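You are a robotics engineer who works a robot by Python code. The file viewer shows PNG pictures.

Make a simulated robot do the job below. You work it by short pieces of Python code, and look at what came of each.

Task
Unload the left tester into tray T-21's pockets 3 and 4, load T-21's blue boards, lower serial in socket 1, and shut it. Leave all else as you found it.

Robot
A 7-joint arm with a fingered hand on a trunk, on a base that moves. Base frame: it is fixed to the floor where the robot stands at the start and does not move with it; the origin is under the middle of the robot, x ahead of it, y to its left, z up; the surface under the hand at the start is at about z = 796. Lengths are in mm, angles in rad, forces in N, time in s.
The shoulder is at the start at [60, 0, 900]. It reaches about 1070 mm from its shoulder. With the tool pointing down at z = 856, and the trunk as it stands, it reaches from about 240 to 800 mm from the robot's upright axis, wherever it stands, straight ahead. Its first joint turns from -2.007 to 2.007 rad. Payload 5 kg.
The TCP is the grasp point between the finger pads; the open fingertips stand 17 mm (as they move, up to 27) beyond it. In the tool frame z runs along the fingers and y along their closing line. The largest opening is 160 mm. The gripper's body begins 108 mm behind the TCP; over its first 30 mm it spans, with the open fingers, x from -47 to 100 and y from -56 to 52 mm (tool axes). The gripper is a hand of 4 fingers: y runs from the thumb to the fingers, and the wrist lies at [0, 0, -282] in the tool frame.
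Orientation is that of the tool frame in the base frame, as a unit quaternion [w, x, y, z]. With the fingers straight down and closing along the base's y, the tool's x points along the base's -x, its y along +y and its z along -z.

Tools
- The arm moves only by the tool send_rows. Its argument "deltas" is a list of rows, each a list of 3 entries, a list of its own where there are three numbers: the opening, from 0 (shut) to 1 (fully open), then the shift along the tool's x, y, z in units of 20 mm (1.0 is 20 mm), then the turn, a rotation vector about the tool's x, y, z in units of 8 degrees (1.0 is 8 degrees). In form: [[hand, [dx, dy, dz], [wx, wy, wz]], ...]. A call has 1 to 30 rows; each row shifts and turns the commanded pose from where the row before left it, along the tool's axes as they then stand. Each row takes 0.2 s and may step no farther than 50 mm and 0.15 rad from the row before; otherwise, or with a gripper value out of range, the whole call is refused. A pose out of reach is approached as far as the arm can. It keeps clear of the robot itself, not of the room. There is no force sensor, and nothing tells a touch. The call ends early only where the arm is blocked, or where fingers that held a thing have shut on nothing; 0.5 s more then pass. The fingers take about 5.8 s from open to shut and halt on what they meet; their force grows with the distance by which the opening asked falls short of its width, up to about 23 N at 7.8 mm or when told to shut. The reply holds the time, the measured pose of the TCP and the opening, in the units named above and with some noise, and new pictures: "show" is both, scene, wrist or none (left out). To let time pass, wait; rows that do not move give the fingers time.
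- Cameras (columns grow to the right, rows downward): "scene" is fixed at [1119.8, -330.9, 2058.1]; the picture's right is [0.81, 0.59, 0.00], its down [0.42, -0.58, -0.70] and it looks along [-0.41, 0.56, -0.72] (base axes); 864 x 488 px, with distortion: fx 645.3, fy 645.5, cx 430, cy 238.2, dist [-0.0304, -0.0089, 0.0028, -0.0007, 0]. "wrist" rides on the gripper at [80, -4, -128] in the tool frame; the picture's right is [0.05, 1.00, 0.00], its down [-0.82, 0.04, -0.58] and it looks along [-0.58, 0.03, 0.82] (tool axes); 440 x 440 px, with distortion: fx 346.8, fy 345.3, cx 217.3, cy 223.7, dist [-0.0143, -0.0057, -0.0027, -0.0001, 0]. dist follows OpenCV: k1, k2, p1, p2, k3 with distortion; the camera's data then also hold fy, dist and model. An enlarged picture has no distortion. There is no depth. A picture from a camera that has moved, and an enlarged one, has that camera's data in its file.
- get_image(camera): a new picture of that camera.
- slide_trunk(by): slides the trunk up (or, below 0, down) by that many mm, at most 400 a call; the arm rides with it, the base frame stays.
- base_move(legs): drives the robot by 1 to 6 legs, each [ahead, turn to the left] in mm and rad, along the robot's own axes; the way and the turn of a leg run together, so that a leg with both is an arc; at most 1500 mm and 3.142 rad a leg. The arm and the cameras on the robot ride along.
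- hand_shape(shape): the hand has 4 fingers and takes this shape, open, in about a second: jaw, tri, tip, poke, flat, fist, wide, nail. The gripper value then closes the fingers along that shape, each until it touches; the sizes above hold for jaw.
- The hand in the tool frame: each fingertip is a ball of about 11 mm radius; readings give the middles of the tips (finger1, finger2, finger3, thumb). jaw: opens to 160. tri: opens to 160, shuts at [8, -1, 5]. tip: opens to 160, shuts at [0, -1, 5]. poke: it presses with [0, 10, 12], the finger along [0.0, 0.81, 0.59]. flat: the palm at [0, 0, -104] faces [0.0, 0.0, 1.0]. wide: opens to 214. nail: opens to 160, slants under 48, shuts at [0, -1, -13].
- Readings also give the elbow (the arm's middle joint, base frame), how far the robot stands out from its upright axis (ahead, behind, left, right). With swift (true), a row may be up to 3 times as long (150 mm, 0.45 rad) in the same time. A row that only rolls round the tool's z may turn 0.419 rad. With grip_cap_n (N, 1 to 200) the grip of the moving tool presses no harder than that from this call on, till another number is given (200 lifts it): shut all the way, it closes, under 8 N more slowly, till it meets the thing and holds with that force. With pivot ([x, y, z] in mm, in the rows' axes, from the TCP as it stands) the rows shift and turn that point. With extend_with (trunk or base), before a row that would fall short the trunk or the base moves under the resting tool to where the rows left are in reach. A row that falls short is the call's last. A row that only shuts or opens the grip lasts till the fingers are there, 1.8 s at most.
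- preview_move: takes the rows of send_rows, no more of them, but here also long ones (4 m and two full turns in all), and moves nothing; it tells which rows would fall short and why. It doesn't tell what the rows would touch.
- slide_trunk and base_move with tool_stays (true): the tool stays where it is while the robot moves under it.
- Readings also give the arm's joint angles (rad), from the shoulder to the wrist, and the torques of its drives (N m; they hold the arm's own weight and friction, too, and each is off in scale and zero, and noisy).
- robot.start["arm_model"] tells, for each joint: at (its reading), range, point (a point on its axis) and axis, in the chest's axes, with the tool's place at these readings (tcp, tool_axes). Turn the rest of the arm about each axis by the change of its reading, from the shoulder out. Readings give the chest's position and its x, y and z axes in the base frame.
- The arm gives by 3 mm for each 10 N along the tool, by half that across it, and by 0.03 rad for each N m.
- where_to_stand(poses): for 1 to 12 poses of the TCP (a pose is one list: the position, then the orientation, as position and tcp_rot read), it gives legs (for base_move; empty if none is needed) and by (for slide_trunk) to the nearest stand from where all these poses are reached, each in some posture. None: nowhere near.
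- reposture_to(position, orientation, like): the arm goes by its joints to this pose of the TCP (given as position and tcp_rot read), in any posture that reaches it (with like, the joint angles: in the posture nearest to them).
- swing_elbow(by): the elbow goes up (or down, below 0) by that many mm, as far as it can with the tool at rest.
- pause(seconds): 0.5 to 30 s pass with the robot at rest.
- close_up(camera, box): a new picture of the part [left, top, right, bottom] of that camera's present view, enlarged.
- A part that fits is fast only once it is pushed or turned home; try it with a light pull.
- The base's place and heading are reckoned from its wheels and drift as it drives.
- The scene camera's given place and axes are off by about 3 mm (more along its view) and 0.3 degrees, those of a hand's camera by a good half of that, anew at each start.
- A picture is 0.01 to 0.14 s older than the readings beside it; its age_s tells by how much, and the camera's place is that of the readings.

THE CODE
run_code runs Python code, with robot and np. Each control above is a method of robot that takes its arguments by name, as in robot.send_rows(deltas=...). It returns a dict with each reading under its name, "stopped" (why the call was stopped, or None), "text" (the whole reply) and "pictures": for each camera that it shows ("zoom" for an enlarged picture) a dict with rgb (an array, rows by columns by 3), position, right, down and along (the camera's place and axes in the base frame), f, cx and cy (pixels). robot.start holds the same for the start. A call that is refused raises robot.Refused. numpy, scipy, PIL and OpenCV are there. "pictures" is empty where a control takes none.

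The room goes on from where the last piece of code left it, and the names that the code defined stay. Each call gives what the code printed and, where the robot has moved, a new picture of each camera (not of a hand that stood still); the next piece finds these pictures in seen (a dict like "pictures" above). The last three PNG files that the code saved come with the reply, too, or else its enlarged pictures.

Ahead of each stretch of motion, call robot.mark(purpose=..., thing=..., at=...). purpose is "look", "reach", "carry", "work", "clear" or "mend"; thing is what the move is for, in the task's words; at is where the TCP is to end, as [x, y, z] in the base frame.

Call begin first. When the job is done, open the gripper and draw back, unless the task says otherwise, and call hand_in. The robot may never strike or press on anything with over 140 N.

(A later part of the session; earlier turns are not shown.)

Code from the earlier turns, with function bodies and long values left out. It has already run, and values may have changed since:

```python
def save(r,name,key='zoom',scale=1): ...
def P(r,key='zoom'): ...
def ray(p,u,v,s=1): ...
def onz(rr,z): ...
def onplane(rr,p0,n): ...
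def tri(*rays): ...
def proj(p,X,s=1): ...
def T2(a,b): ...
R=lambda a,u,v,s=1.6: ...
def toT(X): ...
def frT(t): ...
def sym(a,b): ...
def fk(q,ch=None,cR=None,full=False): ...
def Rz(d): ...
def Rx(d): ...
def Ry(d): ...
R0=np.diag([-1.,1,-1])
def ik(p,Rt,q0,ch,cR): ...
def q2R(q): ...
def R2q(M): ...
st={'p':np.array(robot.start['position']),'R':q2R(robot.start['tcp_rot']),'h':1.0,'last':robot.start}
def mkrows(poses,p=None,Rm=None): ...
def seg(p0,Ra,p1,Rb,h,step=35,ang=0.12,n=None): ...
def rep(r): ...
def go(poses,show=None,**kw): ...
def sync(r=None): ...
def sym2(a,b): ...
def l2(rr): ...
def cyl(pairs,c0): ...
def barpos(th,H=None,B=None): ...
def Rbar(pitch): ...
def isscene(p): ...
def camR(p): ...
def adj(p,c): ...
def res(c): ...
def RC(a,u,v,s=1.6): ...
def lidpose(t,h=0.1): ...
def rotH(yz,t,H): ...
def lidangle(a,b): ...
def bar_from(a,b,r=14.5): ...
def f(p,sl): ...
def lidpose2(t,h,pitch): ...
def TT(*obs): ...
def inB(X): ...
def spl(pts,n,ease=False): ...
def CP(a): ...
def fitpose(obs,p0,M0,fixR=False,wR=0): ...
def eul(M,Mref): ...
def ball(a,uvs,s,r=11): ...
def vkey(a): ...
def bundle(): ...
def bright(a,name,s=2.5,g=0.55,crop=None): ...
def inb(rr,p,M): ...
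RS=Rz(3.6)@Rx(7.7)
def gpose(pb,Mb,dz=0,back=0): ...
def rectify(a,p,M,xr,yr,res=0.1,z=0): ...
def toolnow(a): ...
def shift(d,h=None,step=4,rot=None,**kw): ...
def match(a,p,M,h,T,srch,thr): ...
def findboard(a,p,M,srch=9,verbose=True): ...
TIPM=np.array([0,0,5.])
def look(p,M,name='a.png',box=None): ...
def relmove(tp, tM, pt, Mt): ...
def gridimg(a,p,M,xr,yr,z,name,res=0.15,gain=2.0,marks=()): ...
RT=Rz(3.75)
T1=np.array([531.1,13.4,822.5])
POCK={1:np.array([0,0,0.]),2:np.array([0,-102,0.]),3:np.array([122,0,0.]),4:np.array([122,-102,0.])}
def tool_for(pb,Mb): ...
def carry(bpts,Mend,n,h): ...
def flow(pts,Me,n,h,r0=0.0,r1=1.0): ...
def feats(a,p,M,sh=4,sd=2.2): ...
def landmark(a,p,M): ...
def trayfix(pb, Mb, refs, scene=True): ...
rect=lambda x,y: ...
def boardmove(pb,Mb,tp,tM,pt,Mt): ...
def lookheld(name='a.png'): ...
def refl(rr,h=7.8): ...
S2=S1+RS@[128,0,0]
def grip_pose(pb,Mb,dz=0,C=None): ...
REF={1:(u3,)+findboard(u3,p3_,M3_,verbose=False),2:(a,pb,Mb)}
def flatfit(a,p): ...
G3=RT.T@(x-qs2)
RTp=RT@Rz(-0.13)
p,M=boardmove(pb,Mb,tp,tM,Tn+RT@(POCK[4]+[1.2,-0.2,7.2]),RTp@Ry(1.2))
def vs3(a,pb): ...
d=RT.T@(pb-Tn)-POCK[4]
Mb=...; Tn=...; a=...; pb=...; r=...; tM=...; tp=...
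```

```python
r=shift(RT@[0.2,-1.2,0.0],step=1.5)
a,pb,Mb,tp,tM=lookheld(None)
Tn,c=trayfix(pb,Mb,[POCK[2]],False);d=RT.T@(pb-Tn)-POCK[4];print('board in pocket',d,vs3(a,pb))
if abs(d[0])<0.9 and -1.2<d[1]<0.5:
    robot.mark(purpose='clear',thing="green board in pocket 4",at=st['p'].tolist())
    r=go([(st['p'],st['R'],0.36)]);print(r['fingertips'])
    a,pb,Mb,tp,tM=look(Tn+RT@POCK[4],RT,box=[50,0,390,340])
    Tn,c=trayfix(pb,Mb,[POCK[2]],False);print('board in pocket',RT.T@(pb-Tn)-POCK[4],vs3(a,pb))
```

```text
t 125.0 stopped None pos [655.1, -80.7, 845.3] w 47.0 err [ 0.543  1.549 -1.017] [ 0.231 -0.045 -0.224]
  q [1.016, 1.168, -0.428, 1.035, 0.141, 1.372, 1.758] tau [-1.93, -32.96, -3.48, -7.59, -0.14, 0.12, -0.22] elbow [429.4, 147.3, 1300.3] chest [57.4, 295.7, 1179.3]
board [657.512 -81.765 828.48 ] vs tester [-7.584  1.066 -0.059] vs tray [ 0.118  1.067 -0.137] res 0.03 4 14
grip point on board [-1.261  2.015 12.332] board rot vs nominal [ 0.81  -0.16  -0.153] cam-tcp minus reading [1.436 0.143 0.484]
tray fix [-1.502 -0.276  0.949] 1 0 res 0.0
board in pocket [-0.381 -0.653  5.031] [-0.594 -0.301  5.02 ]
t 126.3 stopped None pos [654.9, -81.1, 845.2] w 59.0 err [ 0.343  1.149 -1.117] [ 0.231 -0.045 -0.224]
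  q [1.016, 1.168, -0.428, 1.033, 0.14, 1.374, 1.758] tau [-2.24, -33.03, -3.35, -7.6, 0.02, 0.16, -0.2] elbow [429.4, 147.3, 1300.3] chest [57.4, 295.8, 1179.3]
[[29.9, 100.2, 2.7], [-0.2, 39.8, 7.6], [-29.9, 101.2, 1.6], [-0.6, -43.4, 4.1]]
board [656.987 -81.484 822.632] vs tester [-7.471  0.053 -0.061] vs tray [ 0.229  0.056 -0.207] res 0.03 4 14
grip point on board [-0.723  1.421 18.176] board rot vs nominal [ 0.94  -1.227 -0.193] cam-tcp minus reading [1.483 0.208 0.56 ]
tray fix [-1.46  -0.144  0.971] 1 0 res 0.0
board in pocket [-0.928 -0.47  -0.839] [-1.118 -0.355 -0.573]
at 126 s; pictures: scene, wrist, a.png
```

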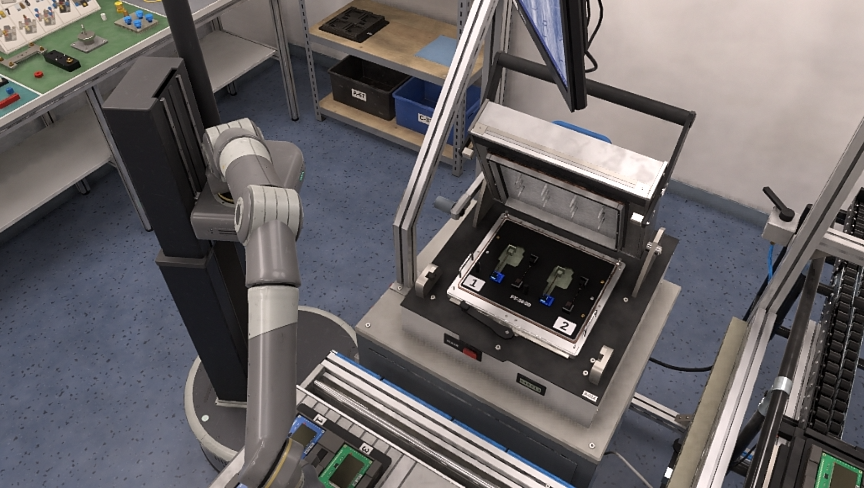

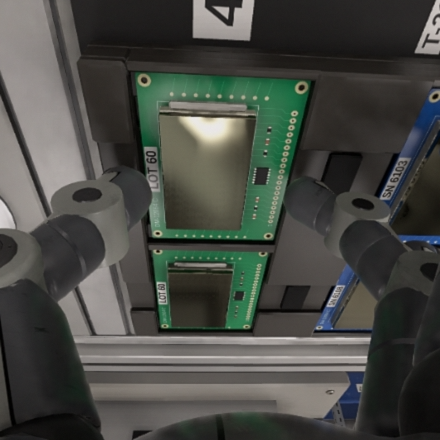

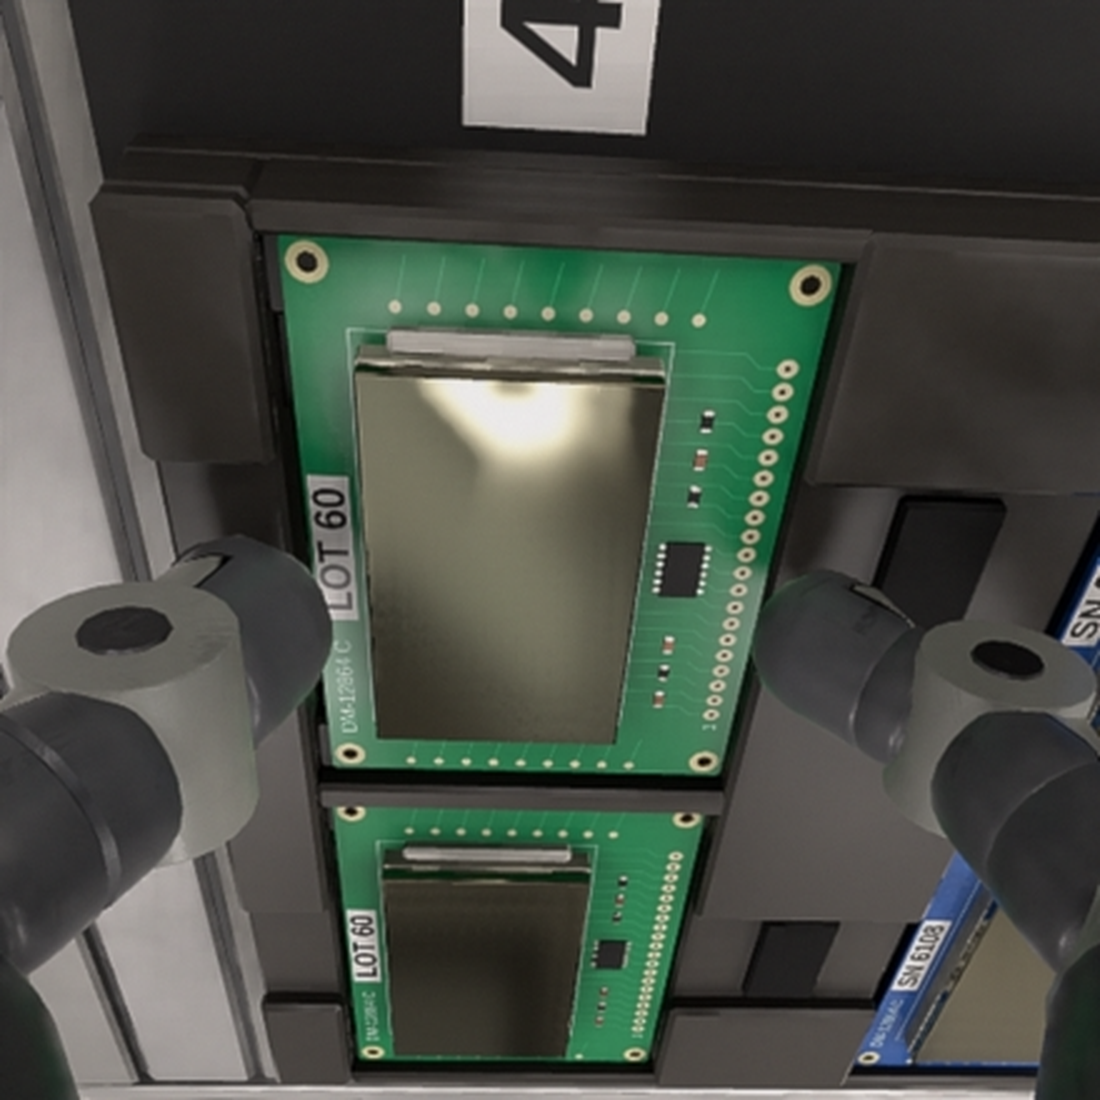

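```python
a4,pb4,Mb4=a,pb,Mb
q3,N3=findboard(a4,T1+RT@G3,RT,4)
n1=robot.close_up(camera='wrist',box=[120,265,194,339]);bright(n1,'a.png',2.5,.6)
n2=robot.close_up(camera='wrist',box=[245,265,319,339]);bright(n2,'b.png',2.5,.6)
n3=robot.close_up(camera='wrist',box=[70,35,180,160]);bright(n3,'c.png',2.5,.6)
```

```text
board [651.542  20.448 822.888] vs tester [-7.487  0.05  -0.119] vs tray [ 0.213  0.057 -0.266] res 0.05 4 10
at 126 s; pictures: a.png, b.png, c.png
```

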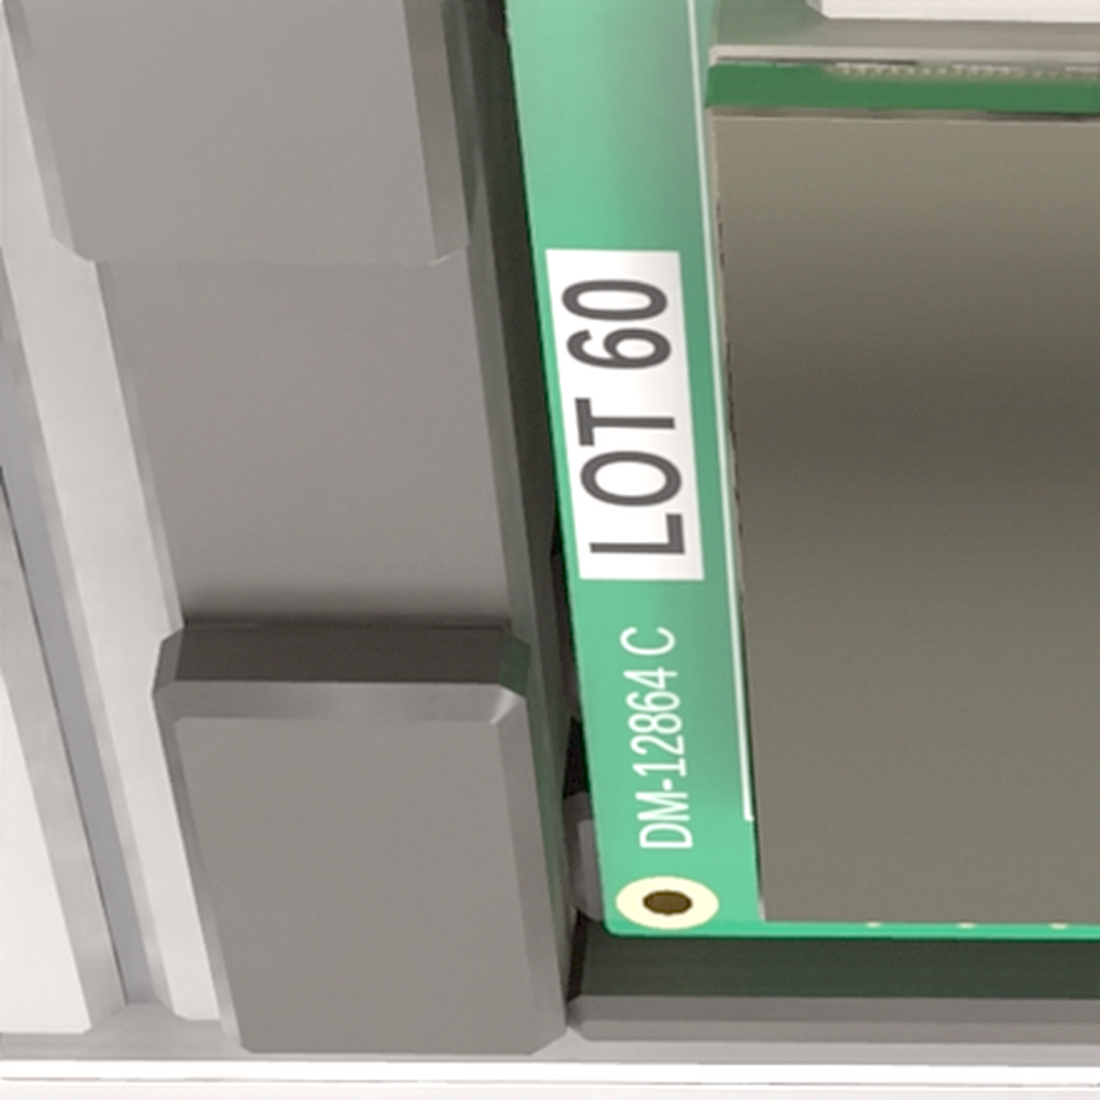

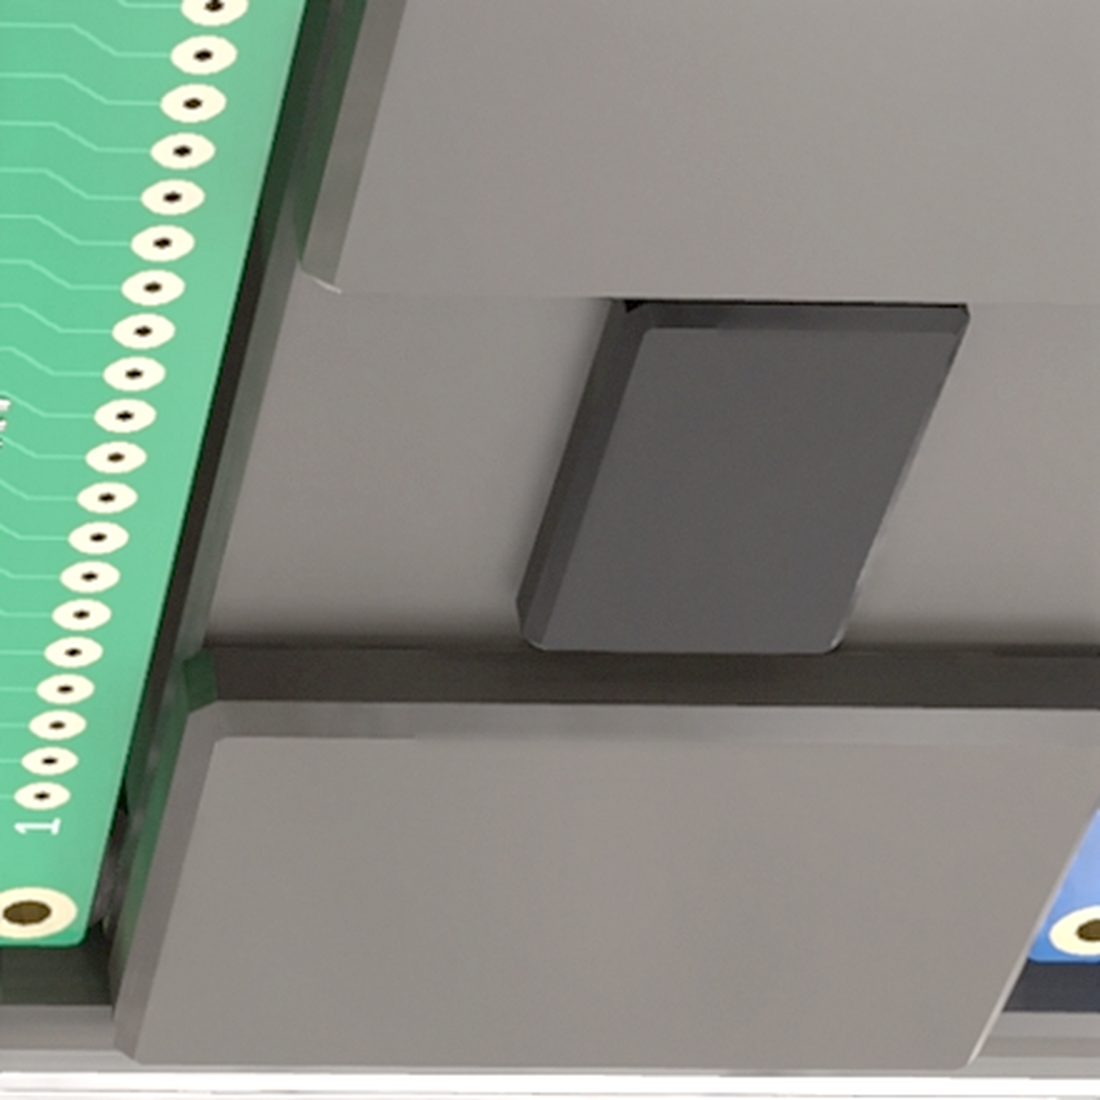

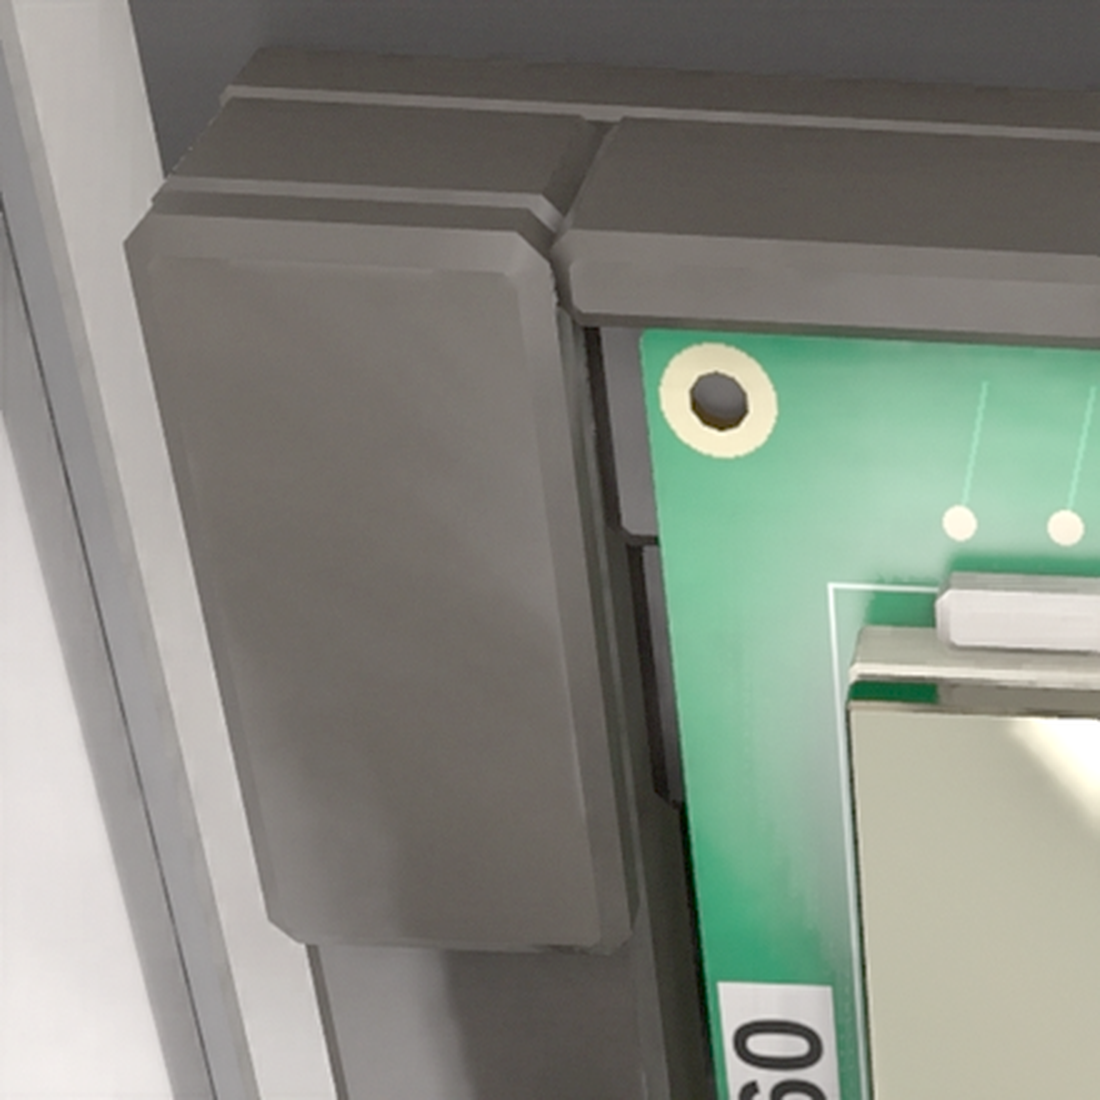

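```python
B3=lambda a,u,v: inb(RC(a,u,v,2.5),q3+N3@[0,0.75,0],N3)
for z in (2.5,3,3.5,4,4.5):
    print(z,[onz(B3(*o),z)[1].round(2) for o in [(n1,300,263),(n1,330,720),(n2,450,296),(n2,400,738),(n1,400,1052)]], onz(inb(RC(n3,340,265,2.5),q3+N3@[0,0.75,0],N3),z)[1].round(2))
for y in (16.8,17.3,17.8):
    print(y,[onplane(B3(*o),[0,y,0],[0,1,0])[2].round(2) for o in [(n1,330,620),(n1,330,680),(n2,400,642),(n2,400,702)]])
print('lcd top',onplane(inb(RC(n1,900,119,2.5),q3,N3),[0,-32,0],[0,1,0]),onplane(inb(RC(n1,950,924,2.5),q3,N3),[0,32,0],[0,1,0]))
```

```text
2.5 [np.float64(-15.71), np.float64(21.35), np.float64(-15.53), np.float64(21.19), np.float64(53.95)] -151.99
3 [np.float64(-16.38), np.float64(20.54), np.float64(-16.2), np.float64(20.39), np.float64(53.02)] -152.16
3.5 [np.float64(-17.06), np.float64(19.73), np.float64(-16.87), np.float64(19.58), np.float64(52.1)] -152.34
4 [np.float64(-17.73), np.float64(18.93), np.float64(-17.55), np.float64(18.77), np.float64(51.17)] -152.52
4.5 [np.float64(-18.4), np.float64(18.12), np.float64(-18.22), np.float64(17.96), np.float64(50.24)] -152.69
16.8 [np.float64(-0.25), np.float64(3.11), np.float64(-0.24), np.float64(3.19)]
17.3 [np.float64(-0.57), np.float64(2.8), np.float64(-0.56), np.float64(2.88)]
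17.8 [np.float64(-0.89), np.float64(2.48), np.float64(-0.88), np.float64(2.57)]
lcd top [ 17.823 -32.      7.361] [16.302 32.     7.629]
at 126 s; pictures: none, as the robot has not moved
```

```python
G=Ry(0.7)@Rx(9)@Rz(90)@R0;CG=np.array([5.1,-0.8,19.0])
B1=T1+RT@[-0.6,0,0.3]
p,M=grip_pose(B1,RTp,11);p=p+[-1,0,1]
path=flow([st['p'],st['p']+[-2,2,22],(st['p']+p)/2+[0,0,28],p+[6,-5,12],p],M,12,0.19,0.1,0.8)
path=[(a_,b_,0.36 if i<3 else 0.19) for i,(a_,b_,_) in enumerate(path)]
print([x[0].round() for x in path[:4]])
robot.mark(purpose='reach',thing="blue board SN 6108 in pocket 1",at=grip_pose(B1,RTp)[0].tolist())
r=go(path);print(r['fingertips'])
a,pb,Mb,tp,tM=look(B1,RTp)
```

```text
[array([654., -82., 854.]), array([653., -81., 866.]), array([649., -78., 871.]), array([638., -68., 876.])]
t 129.1 stopped None pos [536.1, 12.4, 859.2] w 30.4 err [1.349 0.292 0.462] [ 0.123 -0.336  0.066]
  q [0.93, 0.812, -0.403, 1.742, 0.298, 0.97, 1.71] tau [-2.09, -26.79, -2.53, -5.54, -0.03, 0.29, -0.3] elbow [386.5, 197.7, 1417.2] chest [57.4, 295.8, 1179.5]
[[29.9, 123.0, -14.7], [0.4, 26.2, 7.5], [-29.4, 121.0, -11.6], [0.4, -28.3, 4.4]]
board [529.669  14.12  822.413] vs tester [-7.416 -0.037 -0.141] vs tray [ 0.284 -0.027 -0.293] res 0.03 2 12
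grip point on board [ 6.589 -0.49  31.478] board rot vs nominal [ 0.241  0.355 -0.14 ] cam-tcp minus reading [ 0.247  0.689 -0.372]
at 129 s; pictures: scene, wrist, a.png
```

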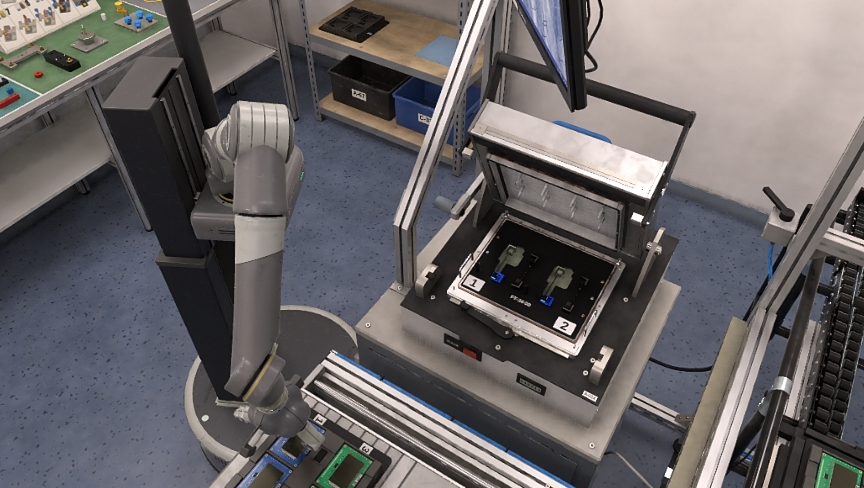

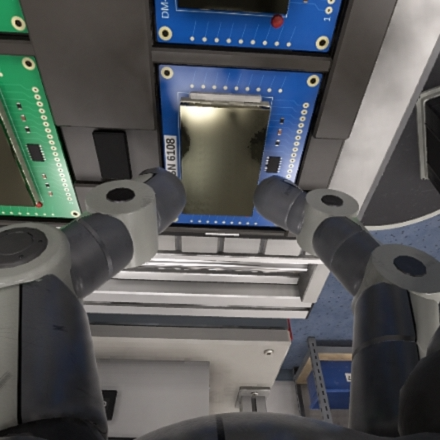

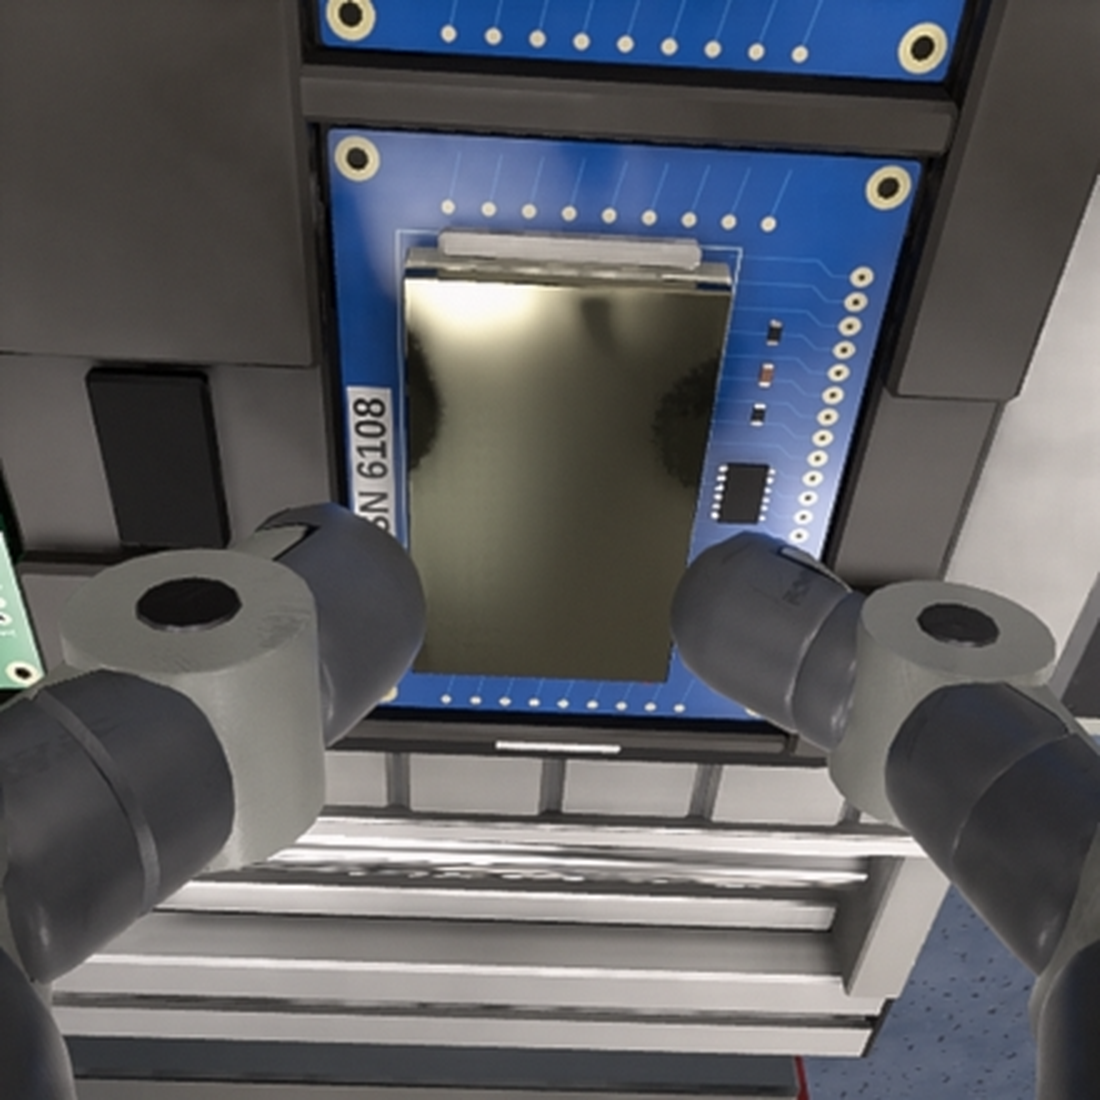

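```python
p,M=relmove(tp,tM,*grip_pose(pb,Mb,0))
r=go(flow([st['p'],p+RT@[0.4,0,0]],M,4,0.19));print(r['fingertips'])
a,pb,Mb,tp,tM=look(pb,Mb)
C=Mb.T@(tp+tM@TIPM-pb)
if 18.2<C[2]<19.7 and abs(C[0]-5.1)<1.2 and abs(C[1]+.8)<2:
    r=go([(st['p'],st['R'],0.0)],grip_cap_n=6);print(r['fingertips'])
    a,pb,Mb,tp,tM=look(pb,Mb)
```

```text
t 130.4 stopped None pos [533.7, 13.3, 847.2] w 30.4 err [-0.014  1.523  0.945] [0.124 0.028 0.259]
  q [0.93, 0.84, -0.401, 1.731, 0.305, 0.963, 1.712] tau [-2.45, -26.07, -3.05, -5.44, 0.07, 0.11, -0.28] elbow [393.8, 195.7, 1411.3] chest [57.3, 295.8, 1179.5]
[[29.9, 123.0, -14.7], [0.4, 26.2, 7.5], [-29.9, 117.7, -7.5], [0.4, -28.3, 4.4]]
board [530.209  13.077 822.668] vs tester [-7.425  0.013 -0.115] vs tray [ 0.275  0.02  -0.264] res 0.04 4 14
grip point on board [ 5.111  0.248 19.425] board rot vs nominal [ 0.046 -0.408 -0.149] cam-tcp minus reading [ 1.756 -0.551 -0.174]
t 132.1 stopped None pos [533.4, 12.9, 847.5] w 14.7 err [-0.314  1.123  1.245] [0.124 0.028 0.259]
  q [0.93, 0.84, -0.401, 1.731, 0.304, 0.965, 1.712] tau [-2.77, -24.85, -2.8, -5.76, 0.04, 0.06, -0.22] elbow [392.0, 194.8, 1409.2] chest [57.2, 295.9, 1179.5]
[[29.8, 112.1, -4.3], [0.2, 20.1, 7.1], [-30.5, 109.9, -3.6], [-0.3, -19.1, 3.9]]
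board [530.381  13.031 822.692] vs tester [-7.436  0.057 -0.068] vs tray [ 0.264  0.061 -0.214] res 0.03 3 13
grip point on board [ 4.601 -0.077 19.71 ] board rot vs nominal [ 0.033 -0.376 -0.09 ] cam-tcp minus reading [ 1.753 -0.546 -0.169]
at 132 s; pictures: scene, wrist, a.png
```

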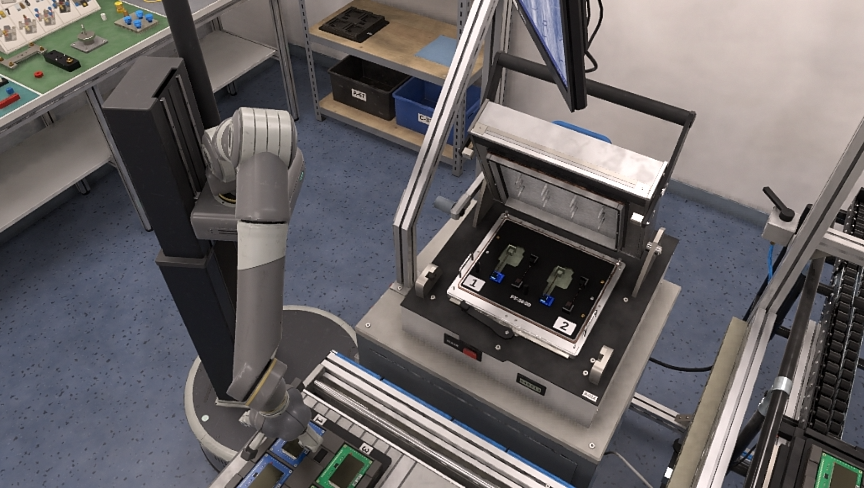

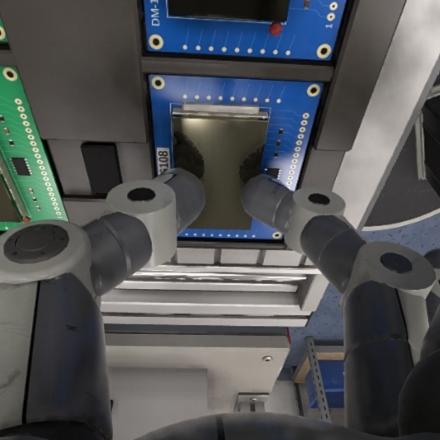

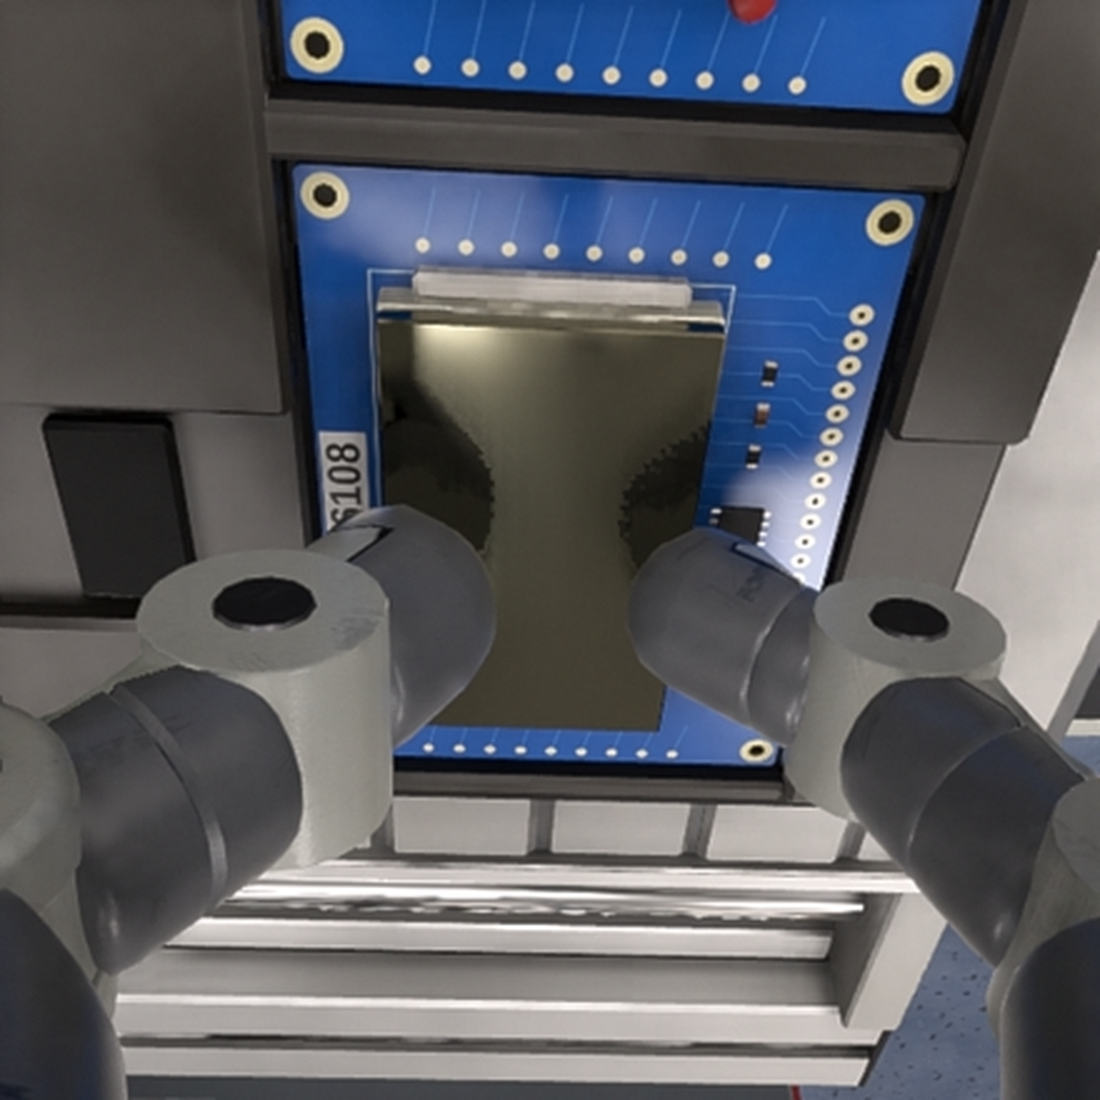

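```python
robot.mark(purpose='carry',thing="blue board SN 6108 to socket 2",at=grip_pose(S2,RS)[0].tolist())
r=shift(RT@[0,0,9],h=0.0,step=4.5);print(r['fingertips'])
a,pb,Mb,tp,tM=look(pb+[0,0,6],Mb)
```

```text
t 133.1 stopped None pos [534.4, 11.8, 856.4] w 14.4 err [0.686 0.023 1.145] [0.124 0.028 0.259]
  q [0.927, 0.824, -0.41, 1.735, 0.293, 0.981, 1.712] tau [-2.11, -26.74, -3.12, -5.55, -0.03, 0.26, -0.3] elbow [390.3, 196.0, 1416.7] chest [57.3, 295.8, 1179.5]
[[29.7, 94.5, 4.7], [0.2, 20.1, 7.1], [-30.5, 105.7, -0.1], [0.3, -19.4, 4.7]]
board [529.808  13.071 830.543] vs tester [-7.308 -0.026 -0.156] vs tray [ 0.392 -0.016 -0.308] res 0.04 3 13
grip point on board [ 4.438 -0.017 19.786] board rot vs nominal [ 0.199 -0.46  -0.099] cam-tcp minus reading [-0.01   0.595 -1.136]
at 133 s; pictures: scene, wrist, a.png
```

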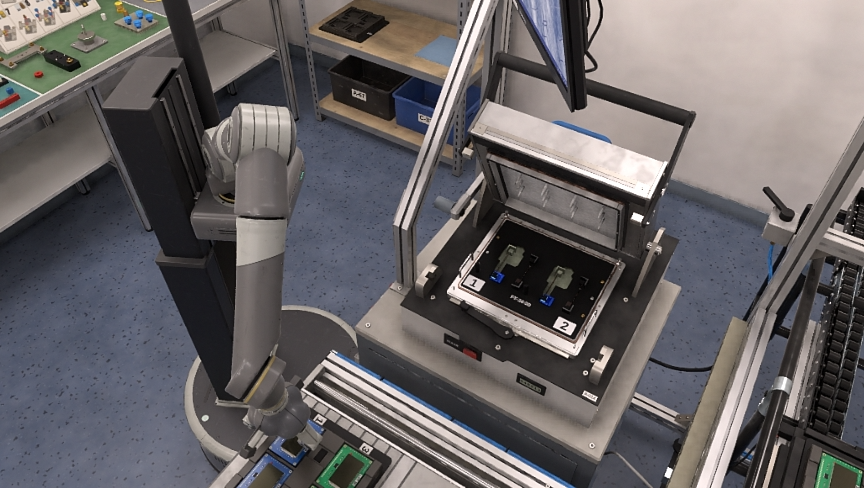

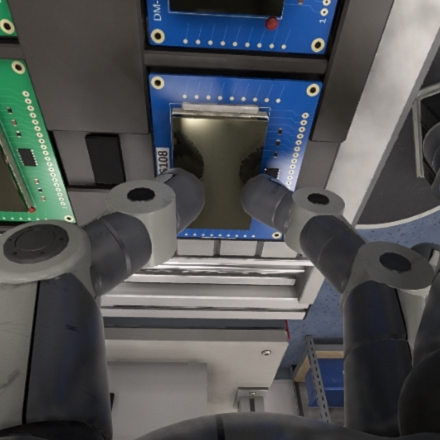

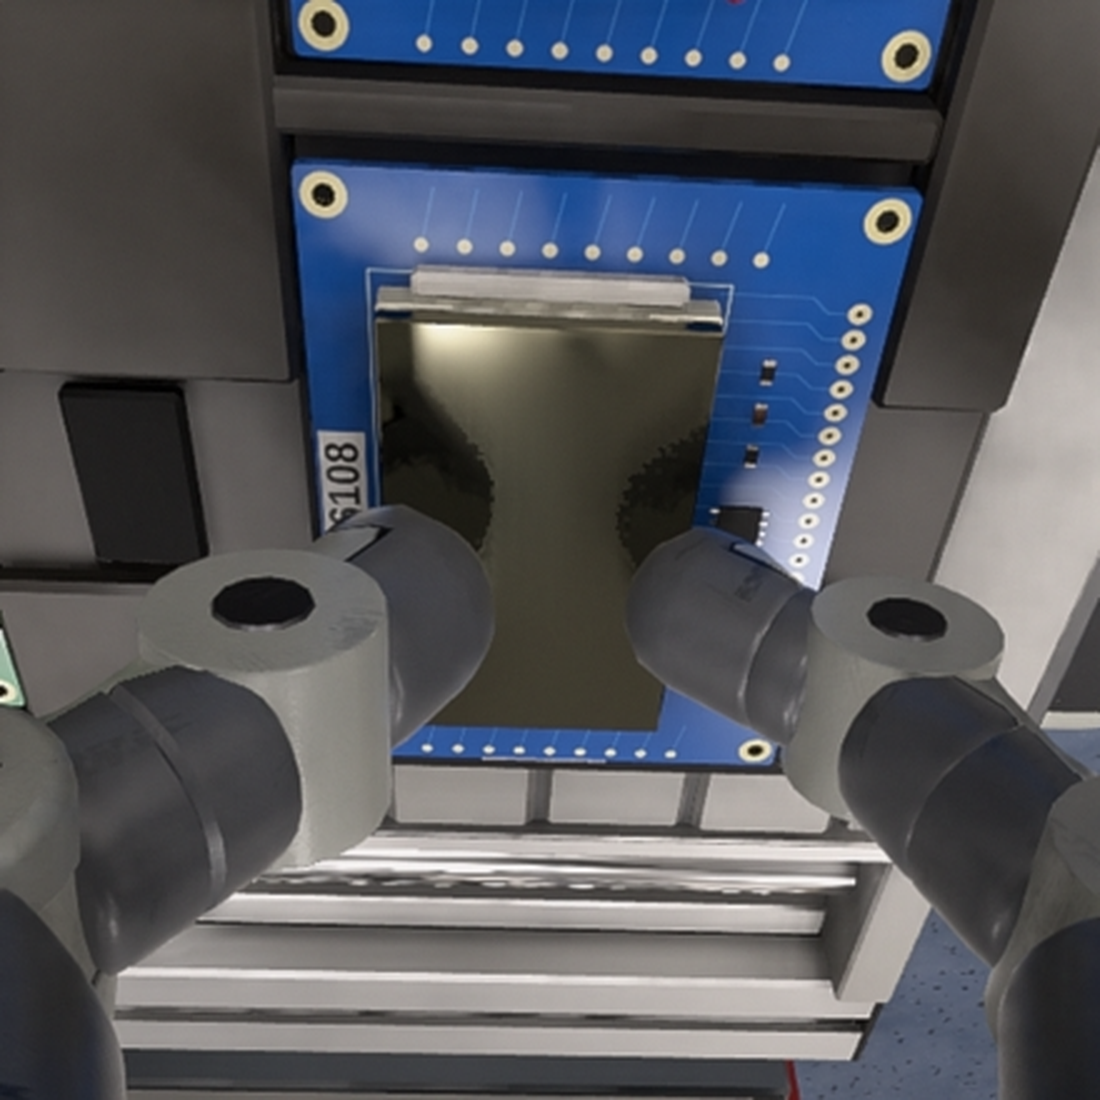

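```python
held=(tM.T@(pb-tp),tM.T@Mb);C0=Mb.T@(tp+tM@TIPM-pb)
RS=Rz(3.55)@Rx(7.7);S2=np.array([809.2,611.8,920.3])
path=carry([(536,20,850),(572,62,868)],RTp@Rx(0.5),7,0.0)
r=go(path)
a,pb,Mb,tp,tM=lookheld()
if np.linalg.norm(Mb.T@(tp+tM@TIPM-pb)-C0)<0.25 and not r['stopped']:
    path=carry([(660,200,925),(765,390,968),(803,520,968),S2+RS@[0,-20,34],S2+RS@[0,-1,17]],RS,28,0.0)
    print(max(np.linalg.norm(x[1])*20 for x in mkrows(path)),[toT(x[0]-282*x[1][:,2]).round() for x in path[-3:]])
    r=go(path);print(r['fingertips'])
    a,pb,Mb,tp,tM=lookheld()
    gridimg(a,S2,RS,(-60,60),(-70,10),4,'b.png',res=0.1,gain=3,marks=[rect(36.1,47.6)])
    gridimg(*REF[2],(-60,60),(-70,10),4,'c.png',res=0.1,gain=3,marks=[rect(36.1,47.6)])
```

```text
t 134.8 stopped None pos [577.9, 61.3, 892.4] w 14.4 err [ 1.307  0.009 -0.318] [-0.09  -0.084  0.022]
  q [0.81, 0.759, -0.414, 1.723, 0.237, 1.045, 1.841] tau [-1.8, -25.91, -2.91, -6.72, -0.01, 0.17, -0.27] elbow [386.5, 235.2, 1431.5] chest [58.4, 297.2, 1178.4]
board [572.723  62.79  868.234] vs tester [-7.281  0.055  0.065] vs tray [ 0.419  0.05  -0.132] res 0.04 3 13
grip point on board [ 4.397 -0.009 19.767] board rot vs nominal [ 0.191 -0.443 -0.095] cam-tcp minus reading [-0.607  0.822  0.531]
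30.940031411746098 [array([  85.,   97., 1244.]), array([  85.,  105., 1237.]), array([  85.,  109., 1232.])]
t 140.8 stopped None pos [815.6, 606.6, 963.2] w 14.3 err [1.414 1.861 1.789] [-0.02  -0.377 -0.004]
  q [0.136, 1.093, -0.339, 0.845, 0.192, 1.485, 2.693] tau [-2.49, -35.23, -1.64, -9.07, 0.64, 0.19, -0.21] elbow [446.9, 460.2, 1324.1] chest [58.4, 297.4, 1178.8]
[[29.7, 94.5, 4.7], [0.2, 20.1, 7.1], [-30.5, 105.7, -0.1], [0.3, -19.4, 4.7]]
board [810.088 609.848 939.69 ] vs tester [-0.003 -0.154  0.046] vs tray [ 7.697 -0.17  -0.164] res 0.04 3 13
grip point on board [ 4.337 -0.006 19.745] board rot vs nominal [ 0.183 -0.389 -0.099] cam-tcp minus reading [-0.902 -0.543  0.861]
at 141 s; pictures: scene, wrist, a.png, b.png, c.png
```

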